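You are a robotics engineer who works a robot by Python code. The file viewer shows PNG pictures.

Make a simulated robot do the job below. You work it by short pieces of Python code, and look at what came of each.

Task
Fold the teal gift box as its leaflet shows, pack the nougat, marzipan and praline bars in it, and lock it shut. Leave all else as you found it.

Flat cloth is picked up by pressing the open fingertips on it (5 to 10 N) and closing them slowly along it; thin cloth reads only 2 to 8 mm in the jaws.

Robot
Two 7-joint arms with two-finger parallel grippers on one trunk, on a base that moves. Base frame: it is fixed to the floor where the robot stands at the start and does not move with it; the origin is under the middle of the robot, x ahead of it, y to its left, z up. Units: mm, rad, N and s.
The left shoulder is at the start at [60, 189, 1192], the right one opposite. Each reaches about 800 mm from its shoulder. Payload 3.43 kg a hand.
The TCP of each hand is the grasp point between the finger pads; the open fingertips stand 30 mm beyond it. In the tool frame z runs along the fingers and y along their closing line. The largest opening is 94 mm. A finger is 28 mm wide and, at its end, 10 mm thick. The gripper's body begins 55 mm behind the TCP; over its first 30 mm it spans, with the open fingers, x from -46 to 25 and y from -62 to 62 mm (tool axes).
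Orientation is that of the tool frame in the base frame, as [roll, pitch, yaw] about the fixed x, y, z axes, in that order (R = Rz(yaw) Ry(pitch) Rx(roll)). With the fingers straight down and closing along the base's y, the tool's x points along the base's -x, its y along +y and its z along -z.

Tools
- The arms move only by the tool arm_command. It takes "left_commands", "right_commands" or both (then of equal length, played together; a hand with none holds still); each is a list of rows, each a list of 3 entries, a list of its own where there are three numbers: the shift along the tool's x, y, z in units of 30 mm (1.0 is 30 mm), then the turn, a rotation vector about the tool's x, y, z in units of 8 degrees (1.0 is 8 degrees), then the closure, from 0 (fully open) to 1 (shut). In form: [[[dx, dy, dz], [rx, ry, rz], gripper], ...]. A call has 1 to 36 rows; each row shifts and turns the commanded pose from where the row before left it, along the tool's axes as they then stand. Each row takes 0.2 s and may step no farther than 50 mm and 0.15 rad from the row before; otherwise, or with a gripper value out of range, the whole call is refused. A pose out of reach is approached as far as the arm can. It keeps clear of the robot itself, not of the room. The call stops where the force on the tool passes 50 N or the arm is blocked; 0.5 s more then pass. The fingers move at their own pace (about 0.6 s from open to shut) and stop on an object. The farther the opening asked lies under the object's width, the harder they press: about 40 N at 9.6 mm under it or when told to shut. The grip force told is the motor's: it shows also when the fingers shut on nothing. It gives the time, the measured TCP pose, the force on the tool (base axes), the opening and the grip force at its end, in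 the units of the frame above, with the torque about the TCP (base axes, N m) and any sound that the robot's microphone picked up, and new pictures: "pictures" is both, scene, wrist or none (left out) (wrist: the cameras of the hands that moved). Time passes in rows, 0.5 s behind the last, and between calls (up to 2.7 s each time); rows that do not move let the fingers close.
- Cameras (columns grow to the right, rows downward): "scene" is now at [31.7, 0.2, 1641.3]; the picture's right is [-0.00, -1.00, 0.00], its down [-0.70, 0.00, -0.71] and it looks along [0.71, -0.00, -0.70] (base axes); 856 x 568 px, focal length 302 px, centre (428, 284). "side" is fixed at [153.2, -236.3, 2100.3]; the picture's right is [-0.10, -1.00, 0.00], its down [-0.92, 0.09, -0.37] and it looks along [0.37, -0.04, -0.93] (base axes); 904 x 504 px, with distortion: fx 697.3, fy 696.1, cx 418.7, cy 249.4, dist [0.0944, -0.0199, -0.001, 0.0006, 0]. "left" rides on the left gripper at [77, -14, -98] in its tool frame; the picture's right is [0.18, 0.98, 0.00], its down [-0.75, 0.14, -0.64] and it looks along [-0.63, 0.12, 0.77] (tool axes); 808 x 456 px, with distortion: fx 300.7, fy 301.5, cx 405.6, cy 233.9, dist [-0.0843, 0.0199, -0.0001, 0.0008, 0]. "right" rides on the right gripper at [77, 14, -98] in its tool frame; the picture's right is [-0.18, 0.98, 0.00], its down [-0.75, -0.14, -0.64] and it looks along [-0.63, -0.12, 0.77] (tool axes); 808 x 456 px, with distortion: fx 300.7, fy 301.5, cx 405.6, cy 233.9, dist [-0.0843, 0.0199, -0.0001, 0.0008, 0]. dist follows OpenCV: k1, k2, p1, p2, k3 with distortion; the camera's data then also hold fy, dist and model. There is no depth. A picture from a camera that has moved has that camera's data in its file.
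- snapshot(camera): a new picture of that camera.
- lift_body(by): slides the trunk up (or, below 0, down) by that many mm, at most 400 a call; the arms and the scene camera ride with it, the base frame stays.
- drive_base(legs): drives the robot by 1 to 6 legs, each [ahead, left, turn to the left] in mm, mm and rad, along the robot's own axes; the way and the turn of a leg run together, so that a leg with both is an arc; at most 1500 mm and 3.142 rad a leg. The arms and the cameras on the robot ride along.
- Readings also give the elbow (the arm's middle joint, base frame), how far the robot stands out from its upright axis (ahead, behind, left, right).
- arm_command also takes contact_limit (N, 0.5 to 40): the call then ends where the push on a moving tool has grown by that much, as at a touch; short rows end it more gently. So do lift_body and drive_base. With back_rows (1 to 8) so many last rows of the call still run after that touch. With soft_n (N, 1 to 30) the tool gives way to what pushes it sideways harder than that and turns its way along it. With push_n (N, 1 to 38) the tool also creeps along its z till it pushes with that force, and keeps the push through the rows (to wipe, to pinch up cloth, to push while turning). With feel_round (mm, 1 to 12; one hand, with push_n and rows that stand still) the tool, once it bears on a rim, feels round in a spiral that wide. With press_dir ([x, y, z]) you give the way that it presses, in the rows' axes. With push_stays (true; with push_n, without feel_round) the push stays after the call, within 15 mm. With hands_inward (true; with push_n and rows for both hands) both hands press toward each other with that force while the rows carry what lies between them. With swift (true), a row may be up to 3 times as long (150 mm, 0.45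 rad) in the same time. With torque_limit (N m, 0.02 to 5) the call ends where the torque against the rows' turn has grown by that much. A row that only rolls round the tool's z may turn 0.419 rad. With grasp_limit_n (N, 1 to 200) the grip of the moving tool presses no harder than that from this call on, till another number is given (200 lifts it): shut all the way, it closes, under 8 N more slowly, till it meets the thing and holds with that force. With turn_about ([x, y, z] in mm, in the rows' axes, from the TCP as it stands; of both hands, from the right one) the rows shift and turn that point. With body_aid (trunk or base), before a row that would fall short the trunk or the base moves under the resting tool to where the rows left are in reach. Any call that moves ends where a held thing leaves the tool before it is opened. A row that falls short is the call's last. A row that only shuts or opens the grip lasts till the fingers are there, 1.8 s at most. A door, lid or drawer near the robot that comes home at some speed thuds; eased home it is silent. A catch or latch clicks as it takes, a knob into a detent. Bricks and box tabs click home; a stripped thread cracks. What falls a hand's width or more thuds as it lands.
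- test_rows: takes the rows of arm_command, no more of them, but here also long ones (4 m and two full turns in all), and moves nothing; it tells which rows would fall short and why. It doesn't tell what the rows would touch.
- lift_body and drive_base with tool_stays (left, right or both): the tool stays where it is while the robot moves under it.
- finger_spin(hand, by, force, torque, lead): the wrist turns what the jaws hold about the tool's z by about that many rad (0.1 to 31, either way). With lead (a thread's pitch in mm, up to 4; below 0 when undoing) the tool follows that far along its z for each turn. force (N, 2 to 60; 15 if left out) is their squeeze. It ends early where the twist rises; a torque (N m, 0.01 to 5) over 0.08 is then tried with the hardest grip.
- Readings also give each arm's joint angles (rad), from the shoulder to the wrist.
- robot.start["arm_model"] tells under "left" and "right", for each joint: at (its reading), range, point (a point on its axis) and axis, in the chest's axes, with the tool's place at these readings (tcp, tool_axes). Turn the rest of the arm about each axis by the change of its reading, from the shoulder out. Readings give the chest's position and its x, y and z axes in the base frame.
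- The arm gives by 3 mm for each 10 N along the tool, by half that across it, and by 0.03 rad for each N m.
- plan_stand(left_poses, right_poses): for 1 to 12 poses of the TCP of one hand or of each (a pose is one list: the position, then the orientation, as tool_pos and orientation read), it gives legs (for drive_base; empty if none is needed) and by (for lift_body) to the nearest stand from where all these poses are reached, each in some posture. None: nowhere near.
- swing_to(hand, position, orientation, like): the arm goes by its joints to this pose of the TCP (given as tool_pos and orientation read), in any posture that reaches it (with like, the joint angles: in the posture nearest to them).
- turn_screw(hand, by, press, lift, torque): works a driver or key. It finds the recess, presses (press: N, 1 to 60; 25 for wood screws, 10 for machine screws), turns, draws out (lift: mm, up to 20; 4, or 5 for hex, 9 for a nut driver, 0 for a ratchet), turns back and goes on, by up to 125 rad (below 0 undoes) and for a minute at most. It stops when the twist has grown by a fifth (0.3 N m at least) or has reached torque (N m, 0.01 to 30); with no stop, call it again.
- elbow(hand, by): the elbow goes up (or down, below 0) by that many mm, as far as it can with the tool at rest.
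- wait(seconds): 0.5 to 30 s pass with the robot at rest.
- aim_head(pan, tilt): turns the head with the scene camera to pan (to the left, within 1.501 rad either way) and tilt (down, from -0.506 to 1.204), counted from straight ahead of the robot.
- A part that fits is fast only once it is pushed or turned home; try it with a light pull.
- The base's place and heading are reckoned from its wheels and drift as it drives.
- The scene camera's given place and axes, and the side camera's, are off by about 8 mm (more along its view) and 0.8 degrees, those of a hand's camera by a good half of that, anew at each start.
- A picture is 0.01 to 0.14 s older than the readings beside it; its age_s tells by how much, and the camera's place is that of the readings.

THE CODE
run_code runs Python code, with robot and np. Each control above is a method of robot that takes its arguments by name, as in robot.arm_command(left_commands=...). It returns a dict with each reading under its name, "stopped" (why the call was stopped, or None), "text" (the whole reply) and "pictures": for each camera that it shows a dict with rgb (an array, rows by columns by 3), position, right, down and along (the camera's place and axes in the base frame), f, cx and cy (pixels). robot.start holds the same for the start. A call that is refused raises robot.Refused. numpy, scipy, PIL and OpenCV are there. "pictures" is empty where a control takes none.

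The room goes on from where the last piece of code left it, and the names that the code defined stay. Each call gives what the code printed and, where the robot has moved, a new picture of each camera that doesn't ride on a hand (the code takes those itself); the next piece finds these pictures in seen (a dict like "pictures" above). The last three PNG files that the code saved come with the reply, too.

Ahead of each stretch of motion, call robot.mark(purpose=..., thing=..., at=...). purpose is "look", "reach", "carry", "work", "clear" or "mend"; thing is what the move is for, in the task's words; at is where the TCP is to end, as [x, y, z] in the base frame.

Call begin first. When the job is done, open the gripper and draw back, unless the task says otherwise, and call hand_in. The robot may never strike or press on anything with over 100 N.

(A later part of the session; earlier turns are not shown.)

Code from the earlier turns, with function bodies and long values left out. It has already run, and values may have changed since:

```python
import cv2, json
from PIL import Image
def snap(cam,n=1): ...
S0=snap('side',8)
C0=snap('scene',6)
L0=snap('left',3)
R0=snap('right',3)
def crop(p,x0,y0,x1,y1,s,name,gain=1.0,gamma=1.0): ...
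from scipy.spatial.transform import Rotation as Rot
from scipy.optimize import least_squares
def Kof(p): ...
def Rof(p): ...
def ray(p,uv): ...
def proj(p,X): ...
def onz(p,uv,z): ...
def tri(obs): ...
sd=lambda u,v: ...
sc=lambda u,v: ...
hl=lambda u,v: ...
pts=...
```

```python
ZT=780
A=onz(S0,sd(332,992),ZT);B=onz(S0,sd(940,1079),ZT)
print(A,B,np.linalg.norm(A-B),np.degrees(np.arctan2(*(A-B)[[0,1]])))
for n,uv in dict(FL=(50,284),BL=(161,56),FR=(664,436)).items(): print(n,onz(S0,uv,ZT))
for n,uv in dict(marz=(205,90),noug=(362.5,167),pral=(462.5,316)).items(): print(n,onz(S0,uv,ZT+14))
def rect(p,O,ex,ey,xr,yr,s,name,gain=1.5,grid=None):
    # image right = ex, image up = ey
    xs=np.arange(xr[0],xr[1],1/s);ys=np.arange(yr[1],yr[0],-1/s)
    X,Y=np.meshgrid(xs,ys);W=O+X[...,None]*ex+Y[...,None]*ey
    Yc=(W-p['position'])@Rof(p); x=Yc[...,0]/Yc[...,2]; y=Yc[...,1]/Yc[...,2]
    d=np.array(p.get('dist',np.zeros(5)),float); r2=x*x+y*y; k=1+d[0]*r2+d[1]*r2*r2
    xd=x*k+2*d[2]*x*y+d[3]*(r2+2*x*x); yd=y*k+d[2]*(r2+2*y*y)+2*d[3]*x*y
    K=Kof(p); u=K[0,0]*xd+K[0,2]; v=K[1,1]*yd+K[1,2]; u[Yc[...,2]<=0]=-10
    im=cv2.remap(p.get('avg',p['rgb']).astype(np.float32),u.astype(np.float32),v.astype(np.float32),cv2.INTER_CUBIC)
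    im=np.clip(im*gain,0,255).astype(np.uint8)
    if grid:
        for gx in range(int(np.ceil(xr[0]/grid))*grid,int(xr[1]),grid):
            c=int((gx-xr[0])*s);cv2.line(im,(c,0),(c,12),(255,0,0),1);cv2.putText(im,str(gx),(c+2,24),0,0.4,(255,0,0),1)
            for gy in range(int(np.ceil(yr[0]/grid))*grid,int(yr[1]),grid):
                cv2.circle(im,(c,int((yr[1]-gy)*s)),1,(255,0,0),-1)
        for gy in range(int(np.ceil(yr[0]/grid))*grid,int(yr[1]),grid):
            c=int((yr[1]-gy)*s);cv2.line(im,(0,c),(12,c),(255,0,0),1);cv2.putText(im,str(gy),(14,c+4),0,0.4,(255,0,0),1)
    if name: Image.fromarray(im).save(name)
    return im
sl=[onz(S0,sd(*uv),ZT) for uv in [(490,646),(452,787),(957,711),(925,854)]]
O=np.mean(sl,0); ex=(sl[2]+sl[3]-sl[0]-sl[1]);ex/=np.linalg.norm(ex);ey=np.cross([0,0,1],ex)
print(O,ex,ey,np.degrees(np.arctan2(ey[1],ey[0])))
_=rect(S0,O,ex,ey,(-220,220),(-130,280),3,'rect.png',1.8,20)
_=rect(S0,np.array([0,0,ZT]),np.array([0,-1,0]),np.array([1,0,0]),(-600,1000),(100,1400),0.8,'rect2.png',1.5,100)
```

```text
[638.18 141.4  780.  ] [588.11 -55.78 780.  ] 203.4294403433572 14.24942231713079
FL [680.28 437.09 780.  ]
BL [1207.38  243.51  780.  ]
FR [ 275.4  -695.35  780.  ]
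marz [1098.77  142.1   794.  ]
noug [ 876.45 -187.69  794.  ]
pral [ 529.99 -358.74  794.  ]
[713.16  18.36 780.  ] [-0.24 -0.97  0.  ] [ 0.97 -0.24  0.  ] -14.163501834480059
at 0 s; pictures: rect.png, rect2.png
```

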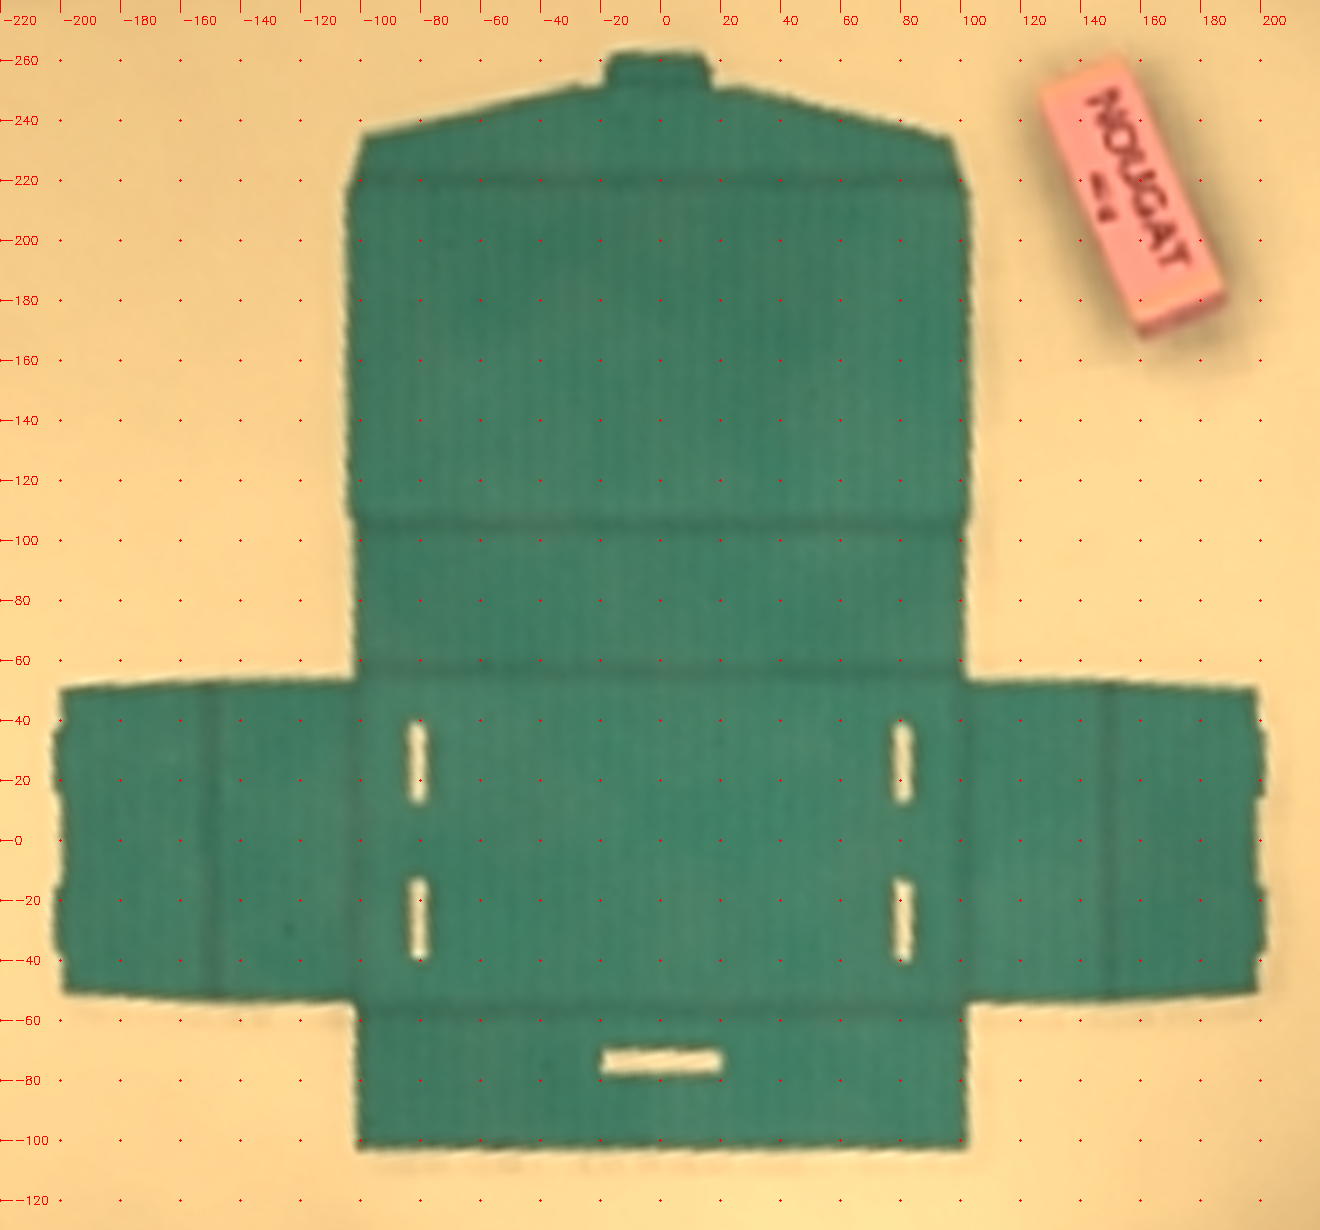

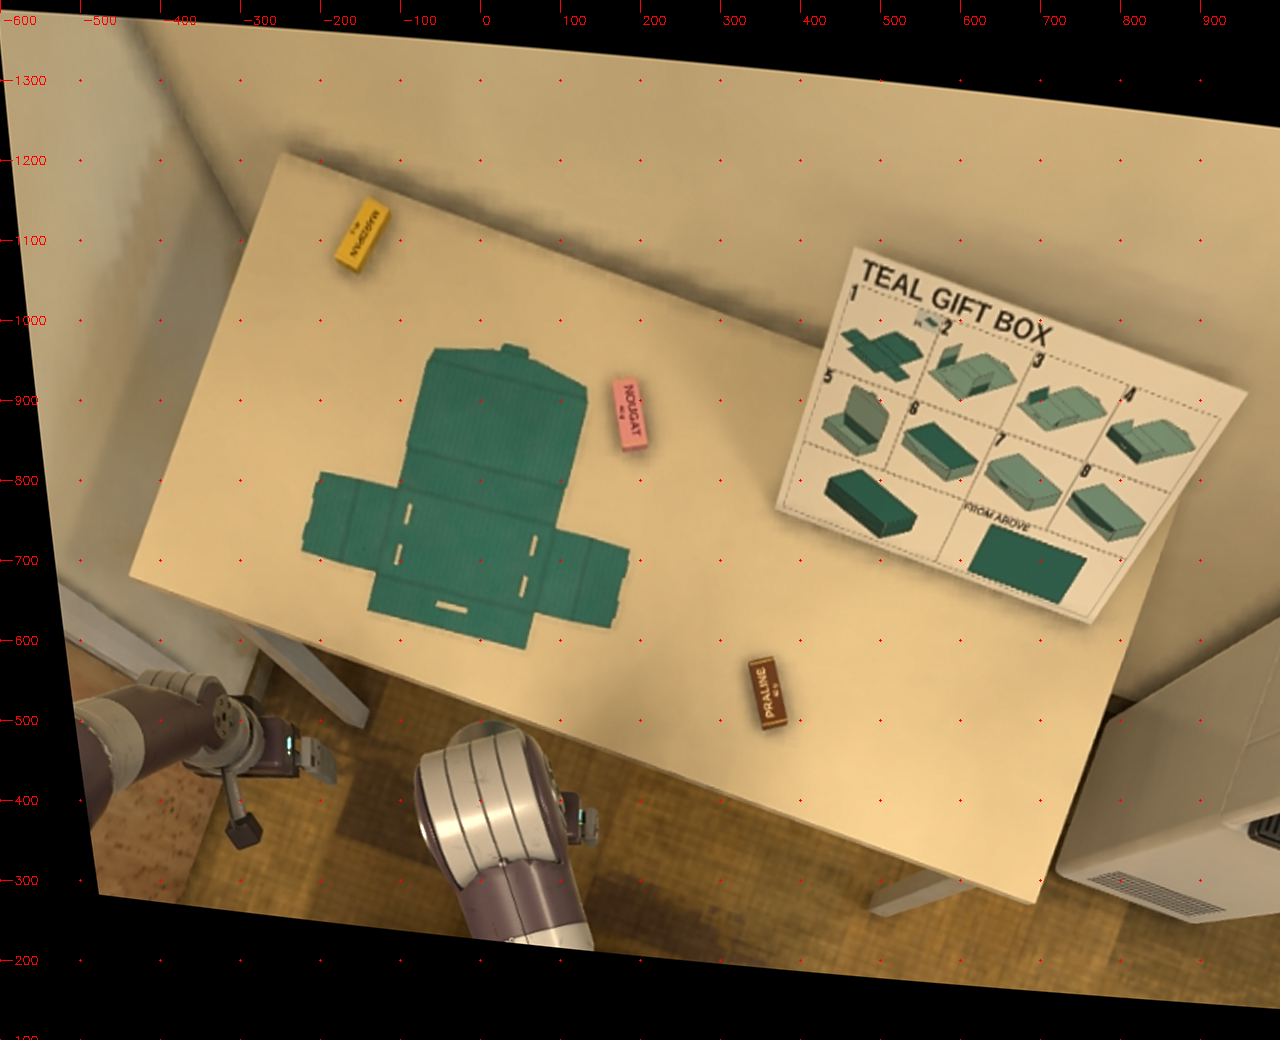

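```python
def Rrpy(o): return Rot.from_euler('xyz',o).as_matrix()
st=robot.start
TL=np.array(st['left_tool_pos']);RL=Rrpy(st['left_orientation'])
TR=np.array(st['right_tool_pos']);RR=Rrpy(st['right_orientation'])
a=rect(L0,TL+RL[:,1]*47,RL[:,0],RL[:,2],(-35,35),(-60,45),7,None,2.0,10)
b=rect(L0,TL-RL[:,1]*47,RL[:,0],RL[:,2],(-35,35),(-60,45),7,None,2.0,10)
c=rect(R0,TR-RR[:,1]*47,RR[:,0],RR[:,2],(-35,35),(-60,45),7,None,2.0,10)
Image.fromarray(np.hstack([a,b,c])).save('f1.png')
a=rect(L0,TL+RL[:,0]*12,RL[:,1],RL[:,2],(-85,85),(-60,45),7,'f2.png',2.0,10)
a=cv2.resize(C0['avg'][330:430,310:400],None,fx=8,fy=8,interpolation=cv2.INTER_CUBIC)
b=cv2.resize(C0['avg'][350:450,435:525],None,fx=8,fy=8,interpolation=cv2.INTER_CUBIC)
Image.fromarray(np.clip(np.hstack([a,b])*2,0,255).astype(np.uint8)).save('f3.png')
print(RL.T@(L0['position']-TL),RL.T@Rof(L0)); print(RR.T@(R0['position']-TR),RR.T@Rof(R0))
```

```text
[ 75.51 -13.2  -96.68] [[ 0.18 -0.75 -0.63]
 [ 0.98  0.14  0.12]
 [ 0.   -0.64  0.77]]
[ 76.81  13.7  -98.12] [[-0.18 -0.76 -0.63]
 [ 0.98 -0.14 -0.11]
 [-0.   -0.64  0.77]]
at 0 s; pictures: f1.png, f2.png, f3.png
```

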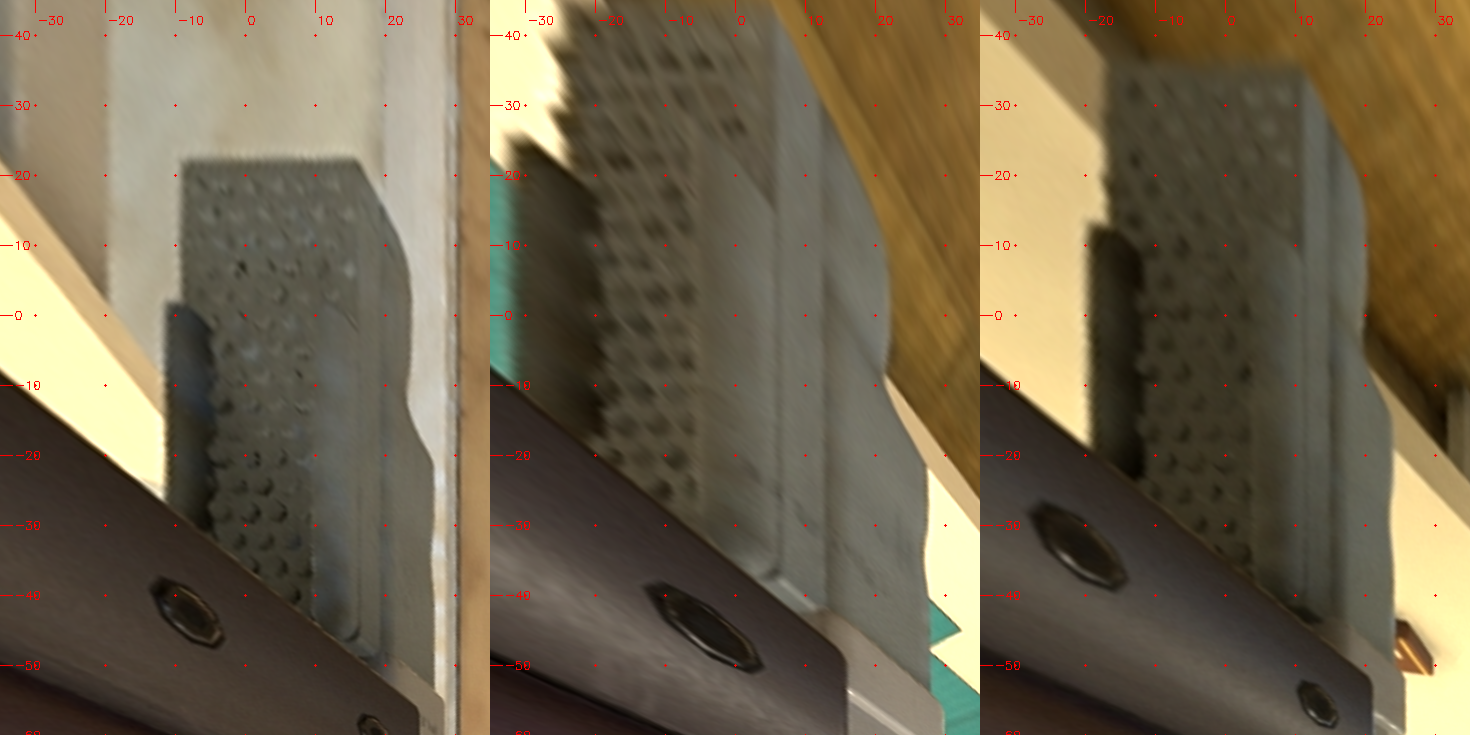

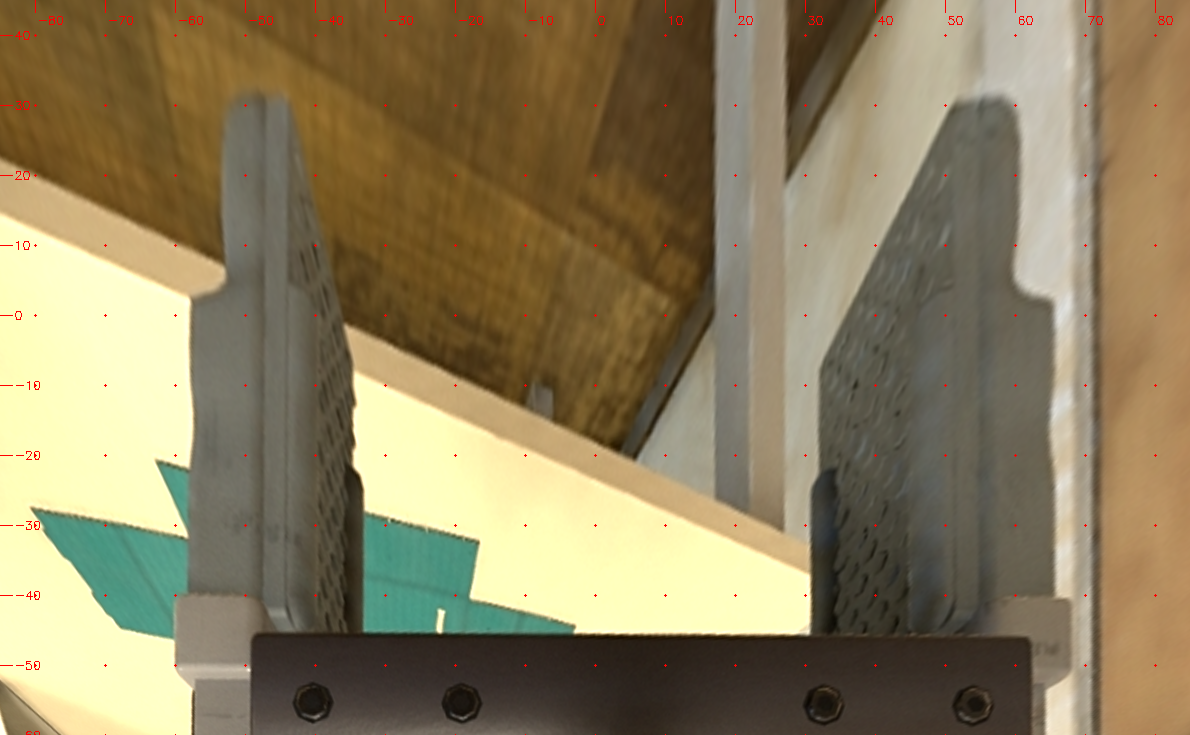

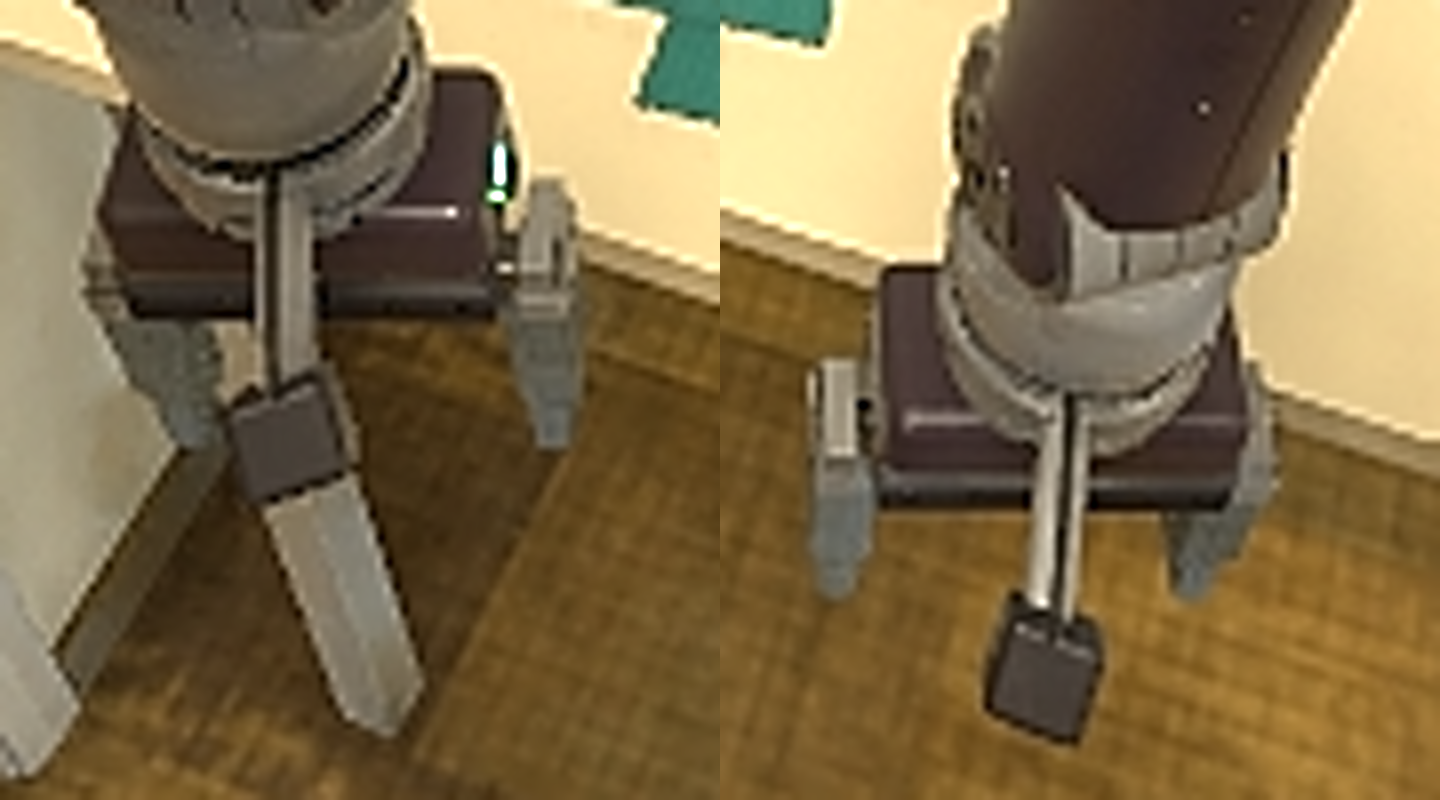

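```python
AM=robot.start['arm_model']
def fk(h,q,full=False):
    m=AM[h];R=np.eye(3);t=np.zeros(3);pts=[]
    for i in range(7):
        a=np.array(m['axis'][i]);a=a/np.linalg.norm(a);p=np.array(m['point'][i])
        pts.append(R@p+t)
        Ri=Rot.from_rotvec(a*(q[i]-m['at'][i])).as_matrix()
        t=t+R@(p-Ri@p);R=R@Ri
    P=R@np.array(m['tcp'])+t;Rt=R@np.array(m['tool_axes']).T
    return (P,Rt,np.array(pts)) if full else (P,Rt)
def ik(h,P,Rt,q0=None):
    m=AM[h];rg=np.array(m['range']);q0=np.array(m['at'] if q0 is None else q0)
    q0=np.clip(q0,rg[:,0]+.04,rg[:,1]-.04)
    def f(q):
        p,R=fk(h,q);return np.r_[p-P,200*Rot.from_matrix(R@Rt.T).as_rotvec(),0.5*(q-q0)]
    s=least_squares(f,q0,bounds=(rg[:,0]+.03,rg[:,1]-.03))
    return s.x,np.linalg.norm(s.fun[:6])
Rx=lambda d:Rot.from_euler('x',d,degrees=True).as_matrix()
Ry=lambda d:Rot.from_euler('y',d,degrees=True).as_matrix()
Rz=lambda d:Rot.from_euler('z',d,degrees=True).as_matrix()
# box frame: x right, y away, z up ; tool down: x=-by, y=-bx, z=-bz
DOWN=np.array([[0,-1,0],[-1,0,0],[0,0,-1.]]).T
B2C=np.array([[0,1,0],[-1,0,0],[0,0,1.]])
def chk(h,p,R,D,dz=0,lat=0):
    P=B2C@np.array(p,float)+[D,lat,780-1190.7-dz]
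    q,e=ik(h,P,B2C@R);return round(e,1),q
for D,dz in [(370,0),(400,0),(400,-100),(370,-150)]:
    print('D',D,dz)
    for n,h,p,R in [('flap','right',(155,0,30),DOWN),('hold','left',(-60,0,30),DOWN),('front','right',(30,-60,30),Rz(90)@DOWN),('fronttilt','right',(0,-90,40),Rx(45)@DOWN),
                ('lidfar','right',(60,200,30),Rz(90)@DOWN),('lidside','right',(57,190,30),DOWN),('noug','right',(157,210,32),DOWN),('marz','left',(-215,340,35),Rx(25)@DOWN),('pral','right',(410,-85,32),DOWN)]:
        print('  ',n,*chk(h,p,R,D,dz))
BW=np.array([ex,ey,[0,0,1]]).T
def pose6(p,R): return list(map(float,np.r_[O+BW@np.array(p,float),Rot.from_matrix(BW@R).as_euler('xyz')]))
for kw in [dict(left_poses=[pose6((-155,0,30),DOWN)],right_poses=[pose6((155,0,30),DOWN)]),
           dict(left_poses=[pose6((-155,0,30),DOWN),pose6((-215,344,32),DOWN)],right_poses=[pose6((155,0,30),DOWN)]),
           dict(left_poses=[pose6((-155,0,30),DOWN),pose6((-215,344,32),Rx(20)@DOWN)],right_poses=[pose6((155,0,30),DOWN),pose6((157,210,32),DOWN)])]:
    try: print(robot.plan_stand(**kw)['text'])
    except Exception as e: print(e)
```

```text
D 370 0
   flap 0.0 [-0.11  0.83  0.61  1.7  -0.09  0.    0.19]
   hold 0.0 [-0.39  0.88  0.55  1.65  0.01  0.07  0.38]
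   front 0.0 [-0.56  0.71  0.81  1.62 -0.64 -0.   -0.37]
   fronttilt 0.0 [-1.19  0.91  0.83  1.8   0.9  -0.99  0.44]
   lidfar 0.0 [-0.25  1.43  0.08  0.88  0.    0.75 -1.32]
   lidside 0.0 [-0.26  1.39  0.11  0.94  0.    0.71  0.26]
   noug 0.0 [-0.06  1.4   0.1   0.92 -0.    0.73  0.06]
   marz 2.3 [ 0.05  1.9  -0.21  0.34  0.03  0.67 -0.07]
   pral 0.0 [ 0.77  0.85  0.56  1.73 -0.53  0.   -0.25]
D 400 0
   flap 0.0 [-0.1   0.89  0.54  1.63 -0.    0.09  0.1 ]
   hold 0.0 [-0.36  0.93  0.49  1.57  0.    0.15  0.36]
   front 0.0 [-0.51  0.92  0.44  1.78 -0.67 -0.   -0.39]
   fronttilt 0.0 [-1.06  0.91  0.81  1.77  0.83 -0.99  0.36]
   lidfar 0.5 [-0.23  1.7  -0.21  0.72  0.    0.93 -1.34]
   lidside 0.0 [-0.24  1.56 -0.01  0.72  0.    0.87  0.24]
   noug 0.0 [-0.06  1.59 -0.04  0.68 -0.    0.91  0.06]
   marz 25.5 [ 0.04  1.9  -0.21  0.34  0.03  0.61 -0.06]
   pral 0.0 [ 0.71  0.88  0.52  1.67 -0.02  0.07 -0.69]
D 400 -100
   flap 0.0 [-0.1   0.59  0.49  1.82 -0.    0.25  0.1 ]
   hold 0.0 [-0.36  0.64  0.45  1.75  0.    0.31  0.36]
   front 0.0 [-0.51  0.54  0.52  1.88  0.    0.19 -1.06]
   fronttilt 0.0 [-1.06  0.56  0.73  2.09  0.89 -0.92  0.26]
   lidfar 1.5 [-0.23  1.4  -0.21  1.02  0.    0.93 -1.34]
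   lidside 0.0 [-0.24  1.24  0.06  0.93  0.    0.91  0.24]
   noug 0.0 [-0.06  1.32 -0.09  0.98 -0.    0.93  0.06]
   marz 6.5 [ 0.04  1.73 -0.21  0.34  0.03  0.83 -0.06]
   pral 0.0 [ 0.71  0.57  0.49  1.84 -0.    0.24 -0.71]
D 370 -150
   flap 0.0 [-0.11  0.39  0.48  1.99 -0.    0.29  0.11]
   hold 0.0 [-0.39  0.44  0.45  1.91  0.    0.35  0.39]
   front 0.0 [-0.56  0.36  0.5   2.04  0.    0.25 -1.01]
   fronttilt 0.0 [-1.19  0.42  0.61  2.29  1.03 -0.87  0.22]
   lidfar 0.0 [-0.25  1.03  0.11  1.1   0.    0.9  -1.32]
   lidside 0.0 [-0.26  0.99  0.14  1.15  0.    0.86  0.26]
   noug 0.0 [-0.06  1.01  0.13  1.13 -0.    0.88  0.06]
   marz 0.0 [ 0.05  1.27 -0.    0.82  0.03  0.62 -0.07]
   pral 0.0 [ 0.77  0.39  0.47  1.98 -0.    0.3  -0.77]
legs: [[225.0, 0.0, 0.0]]
by: -100.0
legs: [[450.0, 75.0, 0.0], [0.0, 0.0, -1.047]]
by: 0.0
legs: [[450.0, 0.0, 0.0], [0.0, 0.0, -0.262]]
by: -200.0
at 0 s; pictures: scene, side
```

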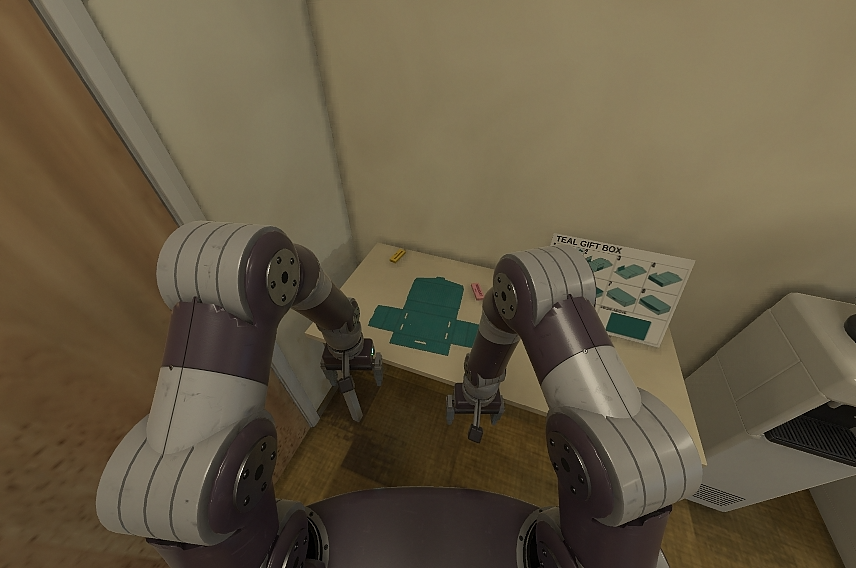

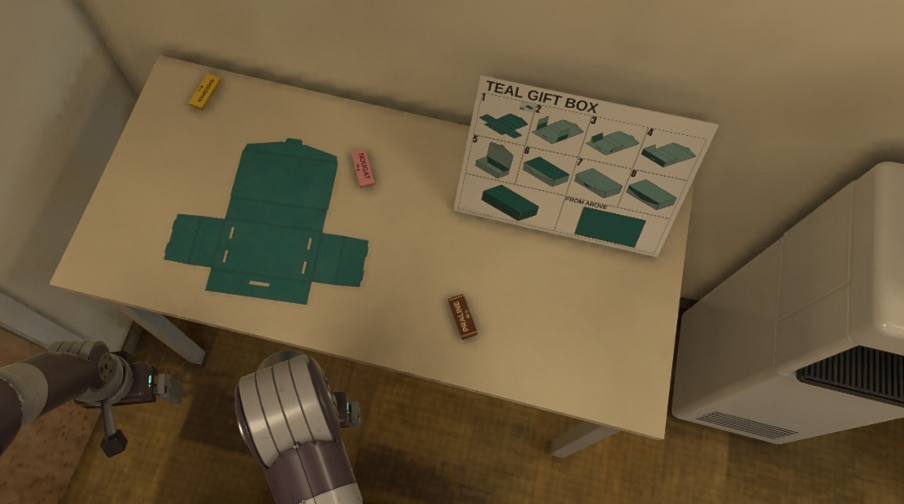

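```python
print('leg',onz(S0,(198,358),0))
robot.mark(purpose='reach',thing='teal gift box',at=[631,-85,921])
r=robot.drive_base(legs=[[322,142,-0.247]])
print(r['text']); last=r
def allsnap(n=3):
    return {c:snap(c,n) for c in ('left','right','scene','side')}
V1=allsnap(); st1=r
crop(V1['left'],0,0,808,456,2,'l.png',1.2);crop(V1['right'],0,0,808,456,2,'r.png',1.2)
```

```text
leg [707.75 380.36   0.  ]
time: 2.9
left_tool_pos: [758.4, 157.6, 1007.4]
left_orientation: [-3.141, 0.001, 2.889]
left_force: [0.0, -0.1, 0.0]
left_wrist_torque: [-0.02, -0.02, -0.02]
left_gripper_width: 94.1
left_grasp_force: 0.0
left_joint angles: [-0.098, 0.297, 0.405, 1.997, 0.002, 0.442, 0.096]
left_elbow: [616.7, 208.6, 1444.5]
right_tool_pos: [640.8, -89.8, 920.1]
right_orientation: [-3.14, -0.001, 2.891]
right_force: [-0.3, -0.1, 0.1]
right_wrist_torque: [-0.01, 0.02, 0.0]
right_gripper_width: 93.8
right_grasp_force: 0.1
right_joint angles: [-0.278, 0.433, 0.572, 2.035, 0.0, 0.101, 0.278]
right_elbow: [581.3, -93.2, 1391.7]
trunk travel left (down, up): [-764.0, 226.0]
robot x, y, heading: [345.7, 102.7, -0.253]
stands out: [429.0, 250.0, 261.0, 270.0]
chest position: [349.6, 100.0, 1192.8]
chest axes: [[0.9684, -0.2496, -0.0013], [0.2496, 0.9684, -0.0001], [0.0013, -0.0002, 1.0]]
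head pan, tilt: [0.0, 0.773]
at 3 s; pictures: scene, side, l.png, r.png
```

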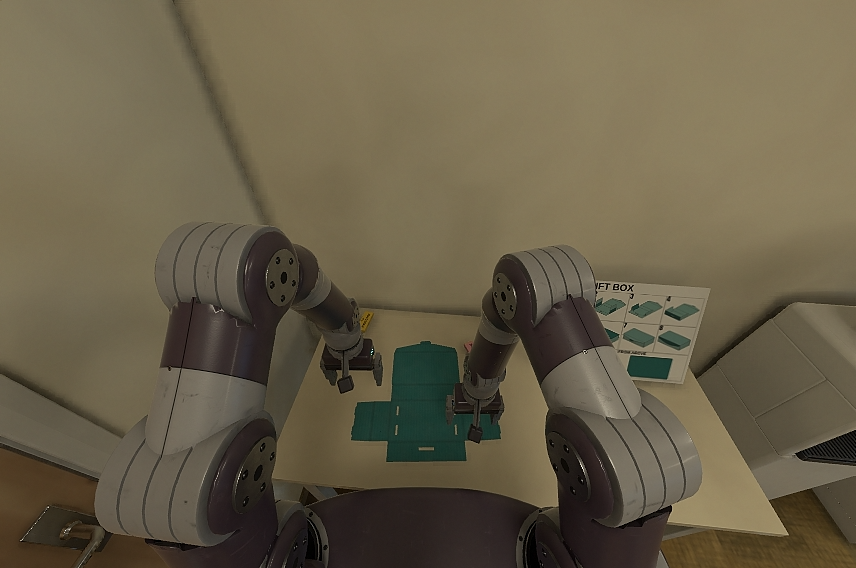

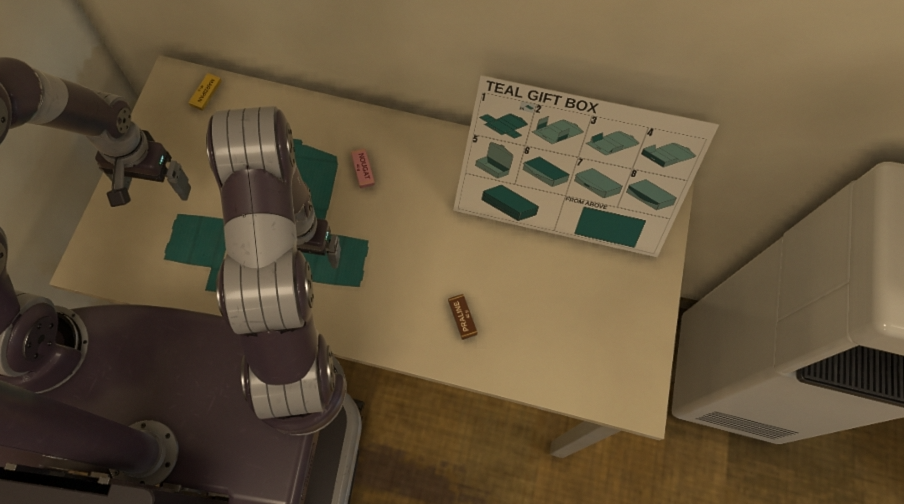

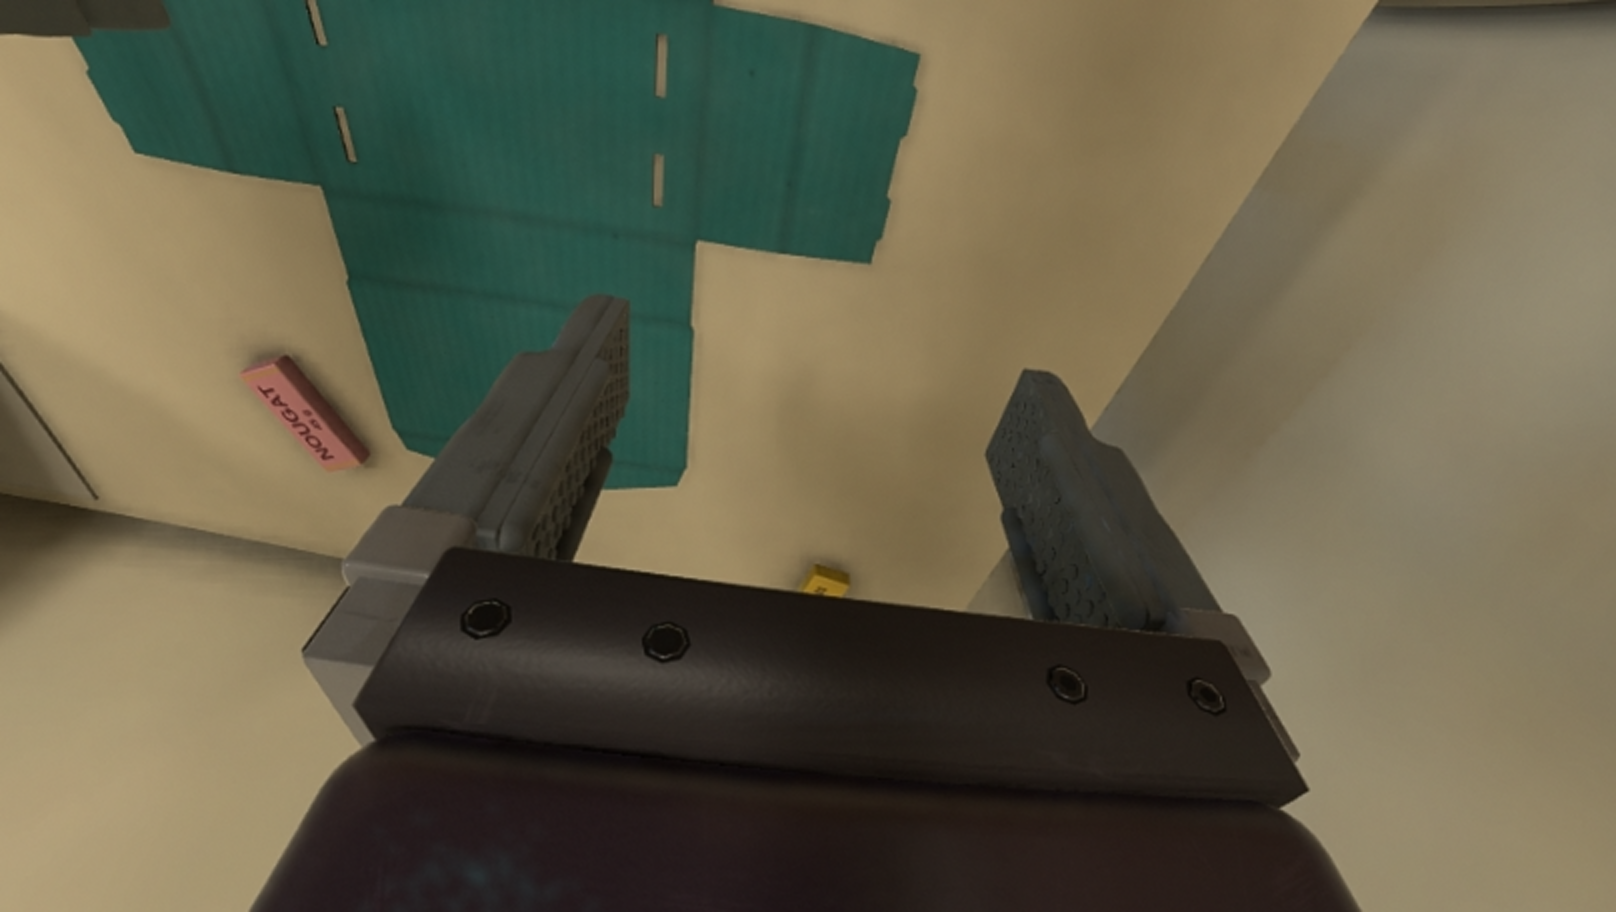

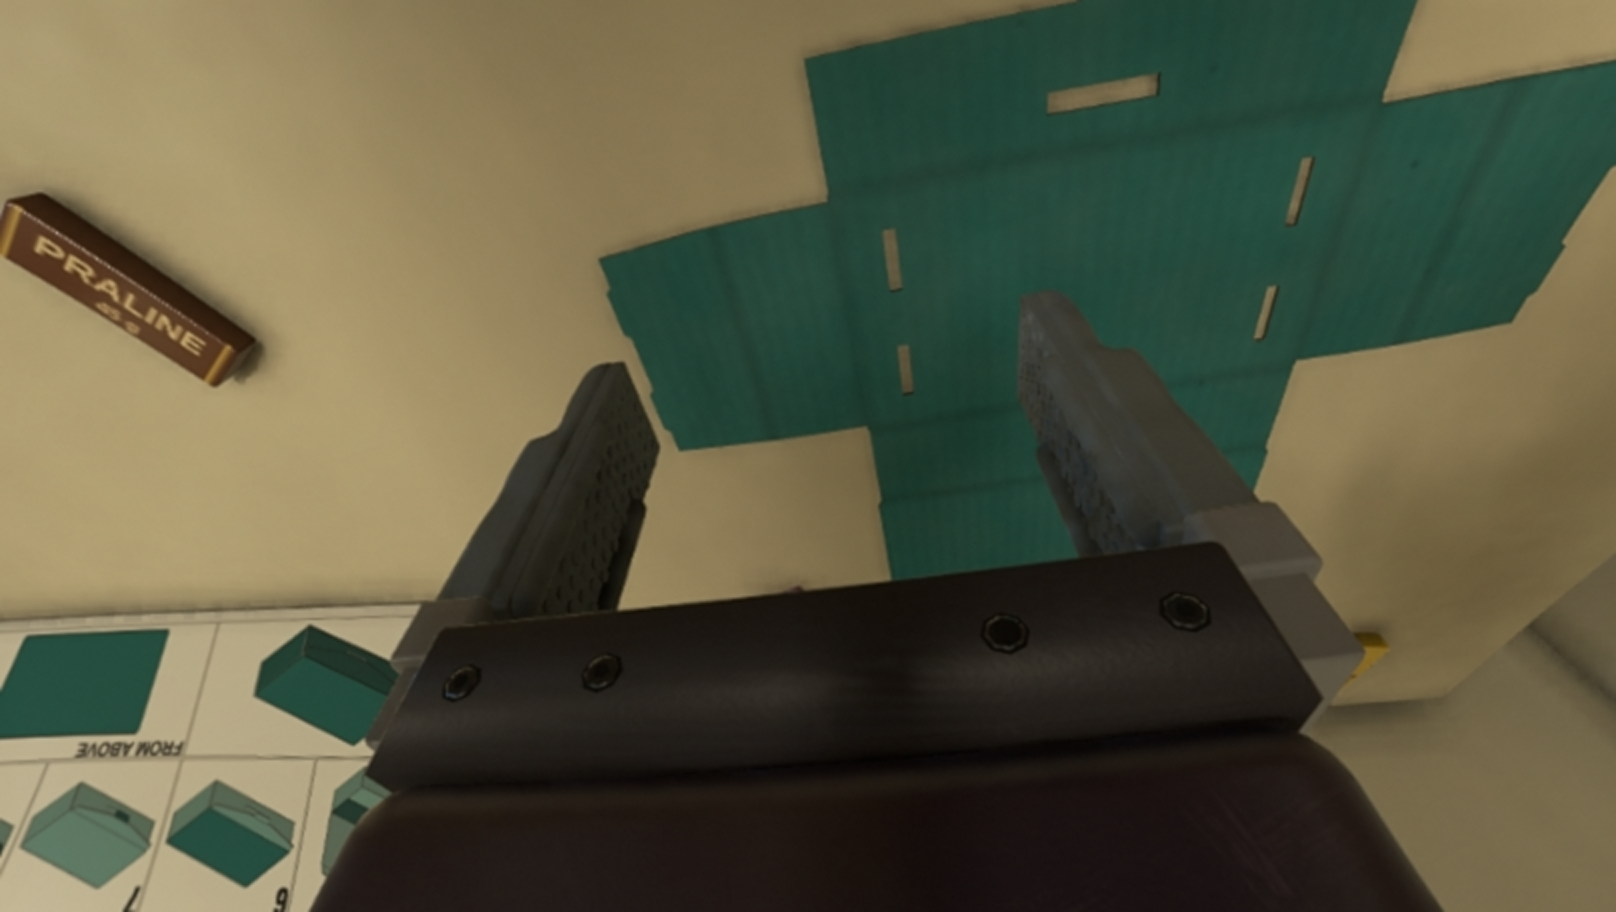

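```python
G=dict(a=102.,ys=53.3,xm=149.5,xe=199.,ye=50.5,xn=202.,n0=15.,n1=38.,yf=103.,yb=105.5,al=103.6,yl=220.,sx0=78.5,sx1=83.5,sy0=13.,sy1=40.,fx=20.,f0=70.,f1=78.,ff=251.,ft=263.)
def segs(G):
    g=type('g',(),G);S=[]
    for s in (1,-1):
        def add(p,q,n): S.append((np.array([s*p[0],p[1]]),np.array([s*q[0],q[1]]),np.array([s*n[0],n[1]],float)))
        add((0,-g.yf),(g.a,-g.yf),(0,-1));add((g.a,-g.yf),(g.a,-58),(1,0));add((g.a,58),(g.a,103),(1,0));add((g.al,108),(g.al,217),(1,0))
        add((0,-g.f0),(g.fx,-g.f0),(0,-1));add((0,-g.f1),(g.fx,-g.f1),(0,1));add((g.fx,-g.f0),(g.fx,-g.f1),(-1,0))
        add((0,g.ft),(13,g.ft),(0,1))
        for t in (1,-1):
            add((g.a,t*g.ys),(g.xm,t*g.ys),(0,t));add((g.xm,t*g.ys),(g.xe,t*g.ye),(0,t))
            add((g.xe,t*g.ye),(g.xe,t*(g.n1+1)),(1,0));add((g.xn,t*(g.n1-1)),(g.xn,t*(g.n0+1)),(1,0));add((g.xe,t*(g.n0-1)),(g.xe,0),(1,0))
            add((g.sx0,t*g.sy0),(g.sx0,t*g.sy1),(1,0));add((g.sx1,t*g.sy0),(g.sx1,t*g.sy1),(-1,0))
            add((g.sx0,t*g.sy0),(g.sx1,t*g.sy0),(0,t));add((g.sx0,t*g.sy1),(g.sx1,t*g.sy1),(0,-t))
    return S
NS=[max(1,int(np.linalg.norm(q-p)/5)) for p,q,n in segs(G)]
def samples(G):
    X=[];N=[]
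    for (p,q,n),k in zip(segs(G),NS):
        for t in (np.arange(k)+.5)/k: X.append(np.r_[p+(q-p)*t,0]);N.append(np.r_[n,0])
    return np.array(X),np.array(N)
def pj(p,Rc,tc,X):
    Y=(np.atleast_2d(X)-tc)@Rc;x=Y[:,0]/Y[:,2];y=Y[:,1]/Y[:,2]
    d=np.array(p.get('dist',np.zeros(5)),float);r2=x*x+y*y;k=1+d[0]*r2+d[1]*r2*r2
    xd=x*k+2*d[2]*x*y+d[3]*(r2+2*x*x);yd=y*k+d[2]*(r2+2*y*y)+2*d[3]*x*y;K=Kof(p)
    uv=np.c_[K[0,0]*xd+K[0,2],K[1,1]*yd+K[1,2]];uv[Y[:,2]<5]=-1e3
    return uv
from scipy.ndimage import map_coordinates
def edges(p,Rc,tc,X,N,w=4):
    im=p['avg'];uv=pj(p,Rc,tc,X);T=np.cross([0,0,1],N);tv=pj(p,Rc,tc,X+T*.5)-uv;nv=pj(p,Rc,tc,X+N*.5)-uv
    n=np.c_[-tv[:,1],tv[:,0]];n/=np.linalg.norm(n,axis=1)[:,None]+1e-9;n*=np.sign((n*nv).sum(1))[:,None]
    s=np.arange(-w-2,w+2.01,.25);idx=[];E=[]
    for i in range(len(X)):
        q=uv[i]+s[:,None]*n[i]
        if q.min()<1 or q[:,0].max()>im.shape[1]-2 or q[:,1].max()>im.shape[0]-2: continue
        c=np.array([map_coordinates(im[...,k],[q[:,1],q[:,0]],order=1) for k in range(3)])
        l=c[0]*.4+c[1]*.5+c[2]*.1;gr=np.gradient(l);gr=np.convolve(gr,np.ones(5)/5,'same');j=8+np.argmax(gr[8:-8])
        a=c[:,j-8];b=c[:,j+6]
        if not(a[1]>a[0]*1.15 and b[0]>b[1]*.97 and b[0]>1.8*a[0] and b[0]>b[2]*1.2):continue
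        g=np.clip(gr[j-5:j+6],0,None)**2;idx.append(i);E.append(uv[i]+n[i]*(g@s[j-5:j+6])/g.sum())
    idx=np.array(idx,int);return idx,np.array(E),n[idx]
TH=1.5
def sil(X,N,tc):
    X=X.copy();X[:,2]=np.where(((tc-X)*N).sum(1)>0,0,TH);return X
def pnp(p,XY,uv):
    X=np.c_[np.array(XY,float),np.zeros(len(XY))]
    R0_=BW.T@Rof(p);t0=BW.T@(p['position']-O)
    f=lambda v:(pj(p,Rot.from_rotvec(v[:3]).as_matrix()@R0_,t0+v[3:],X)-np.array(uv)).ravel()
    v=least_squares(f,np.zeros(6)).x;return Rot.from_rotvec(v[:3]).as_matrix()@R0_,t0+v[3:]
views=[V1['left'],V1['right'],S0]
poses=[pnp(V1['left'],[(-199,-50.5),(-199,50.5),(-102,53.3),(102,53.3),(199,50.5),(-98,234),(98,234)],[hl(920,54),hl(871,263),hl(697,240),hl(321,186),hl(135,152),hl(678,485),hl(408,449)]),
 pnp(V1['right'],[(102,-103),(199,-50.5),(199,50.5),(102,53.3),(-102,53.3),(-102,-53.3),(-199,50.5)],[hl(806,59),hl(599,259),hl(680,450),hl(867,427),hl(1296,361),hl(1383,101),hl(1513,322)]),
 (BW.T@Rof(S0),BW.T@(S0['position']-O))]
keys=['ys','xe','ye','xn','yf','al','sx0','sx1','sy0','sy1','fx','f0','f1','ft']
for it in range(4):
    X,N=samples(G);obs=[edges(p,R,t,sil(X,N,t),N,3 if it<2 else 1.5) for p,(R,t) in zip(views,poses)]
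    def f(v):
        g=dict(G);g.update({k:G[k]+d for k,d in zip(keys,v[18:])});X,N=samples(g);out=[]
        for i,(p,(R,t),(idx,E,n)) in enumerate(zip(views,poses,obs)):
            R2=Rot.from_rotvec(v[6*i:6*i+3]).as_matrix()@R;t2=t+v[6*i+3:6*i+6]
            out.append(((pj(p,R2,t2,sil(X,N,t)[idx])-E)*n).sum(1))
        return np.r_[np.concatenate(out),v[15:18]*.02,v[18:]*.05]
    s=least_squares(f,np.zeros(18+len(keys)),loss='soft_l1',f_scale=.3);v=s.x
    G.update({k:G[k]+d for k,d in zip(keys,v[18:])});poses=[(Rot.from_rotvec(v[6*i:6*i+3]).as_matrix()@R,t+v[6*i+3:6*i+6]) for i,(R,t) in enumerate(poses)]
    print([len(o[0]) for o in obs],np.std(s.fun))
print({k:round(v,1) for k,v in G.items()})
for p,(R,t) in zip(views,poses):
    Rb=Rof(p)@R.T;print(p['position']-Rb@t,Rot.from_matrix(Rb).as_euler('xyz',degrees=True),t)
crop(V1['right'],290,10,700,240,4,'r.png',1.6)
```

```text
[177, 218, 289] 0.12724908790996298
[177, 224, 292] 0.12491602801044123
[179, 225, 292] 0.12476502451305896
[179, 225, 292] 0.12475863705469054
{'a': 102.0, 'ys': np.float64(54.1), 'xm': 149.5, 'xe': np.float64(199.4), 'ye': np.float64(51.1), 'xn': np.float64(202.0), 'n0': 15.0, 'n1': 38.0, 'yf': np.float64(103.0), 'yb': 105.5, 'al': np.float64(104.0), 'yl': 220.0, 'sx0': np.float64(78.4), 'sx1': np.float64(83.3), 'sy0': np.float64(13.1), 'sy1': np.float64(39.2), 'fx': np.float64(19.5), 'f0': np.float64(70.1), 'f1': np.float64(77.1), 'ff': 251.0, 'ft': np.float64(263.9)}
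[712.4    3.41 773.62] [   0.56    0.26 -103.71] [-148.16  -64.27  330.16]
[710.64   4.78 776.93] [   0.02    0.31 -103.75] [  93.43 -121.2   242.53]
[715.39  19.45 772.98] [  -0.01    0.77 -103.93] [ 365.59 -484.32 1332.3 ]
at 3 s; pictures: r.png
```

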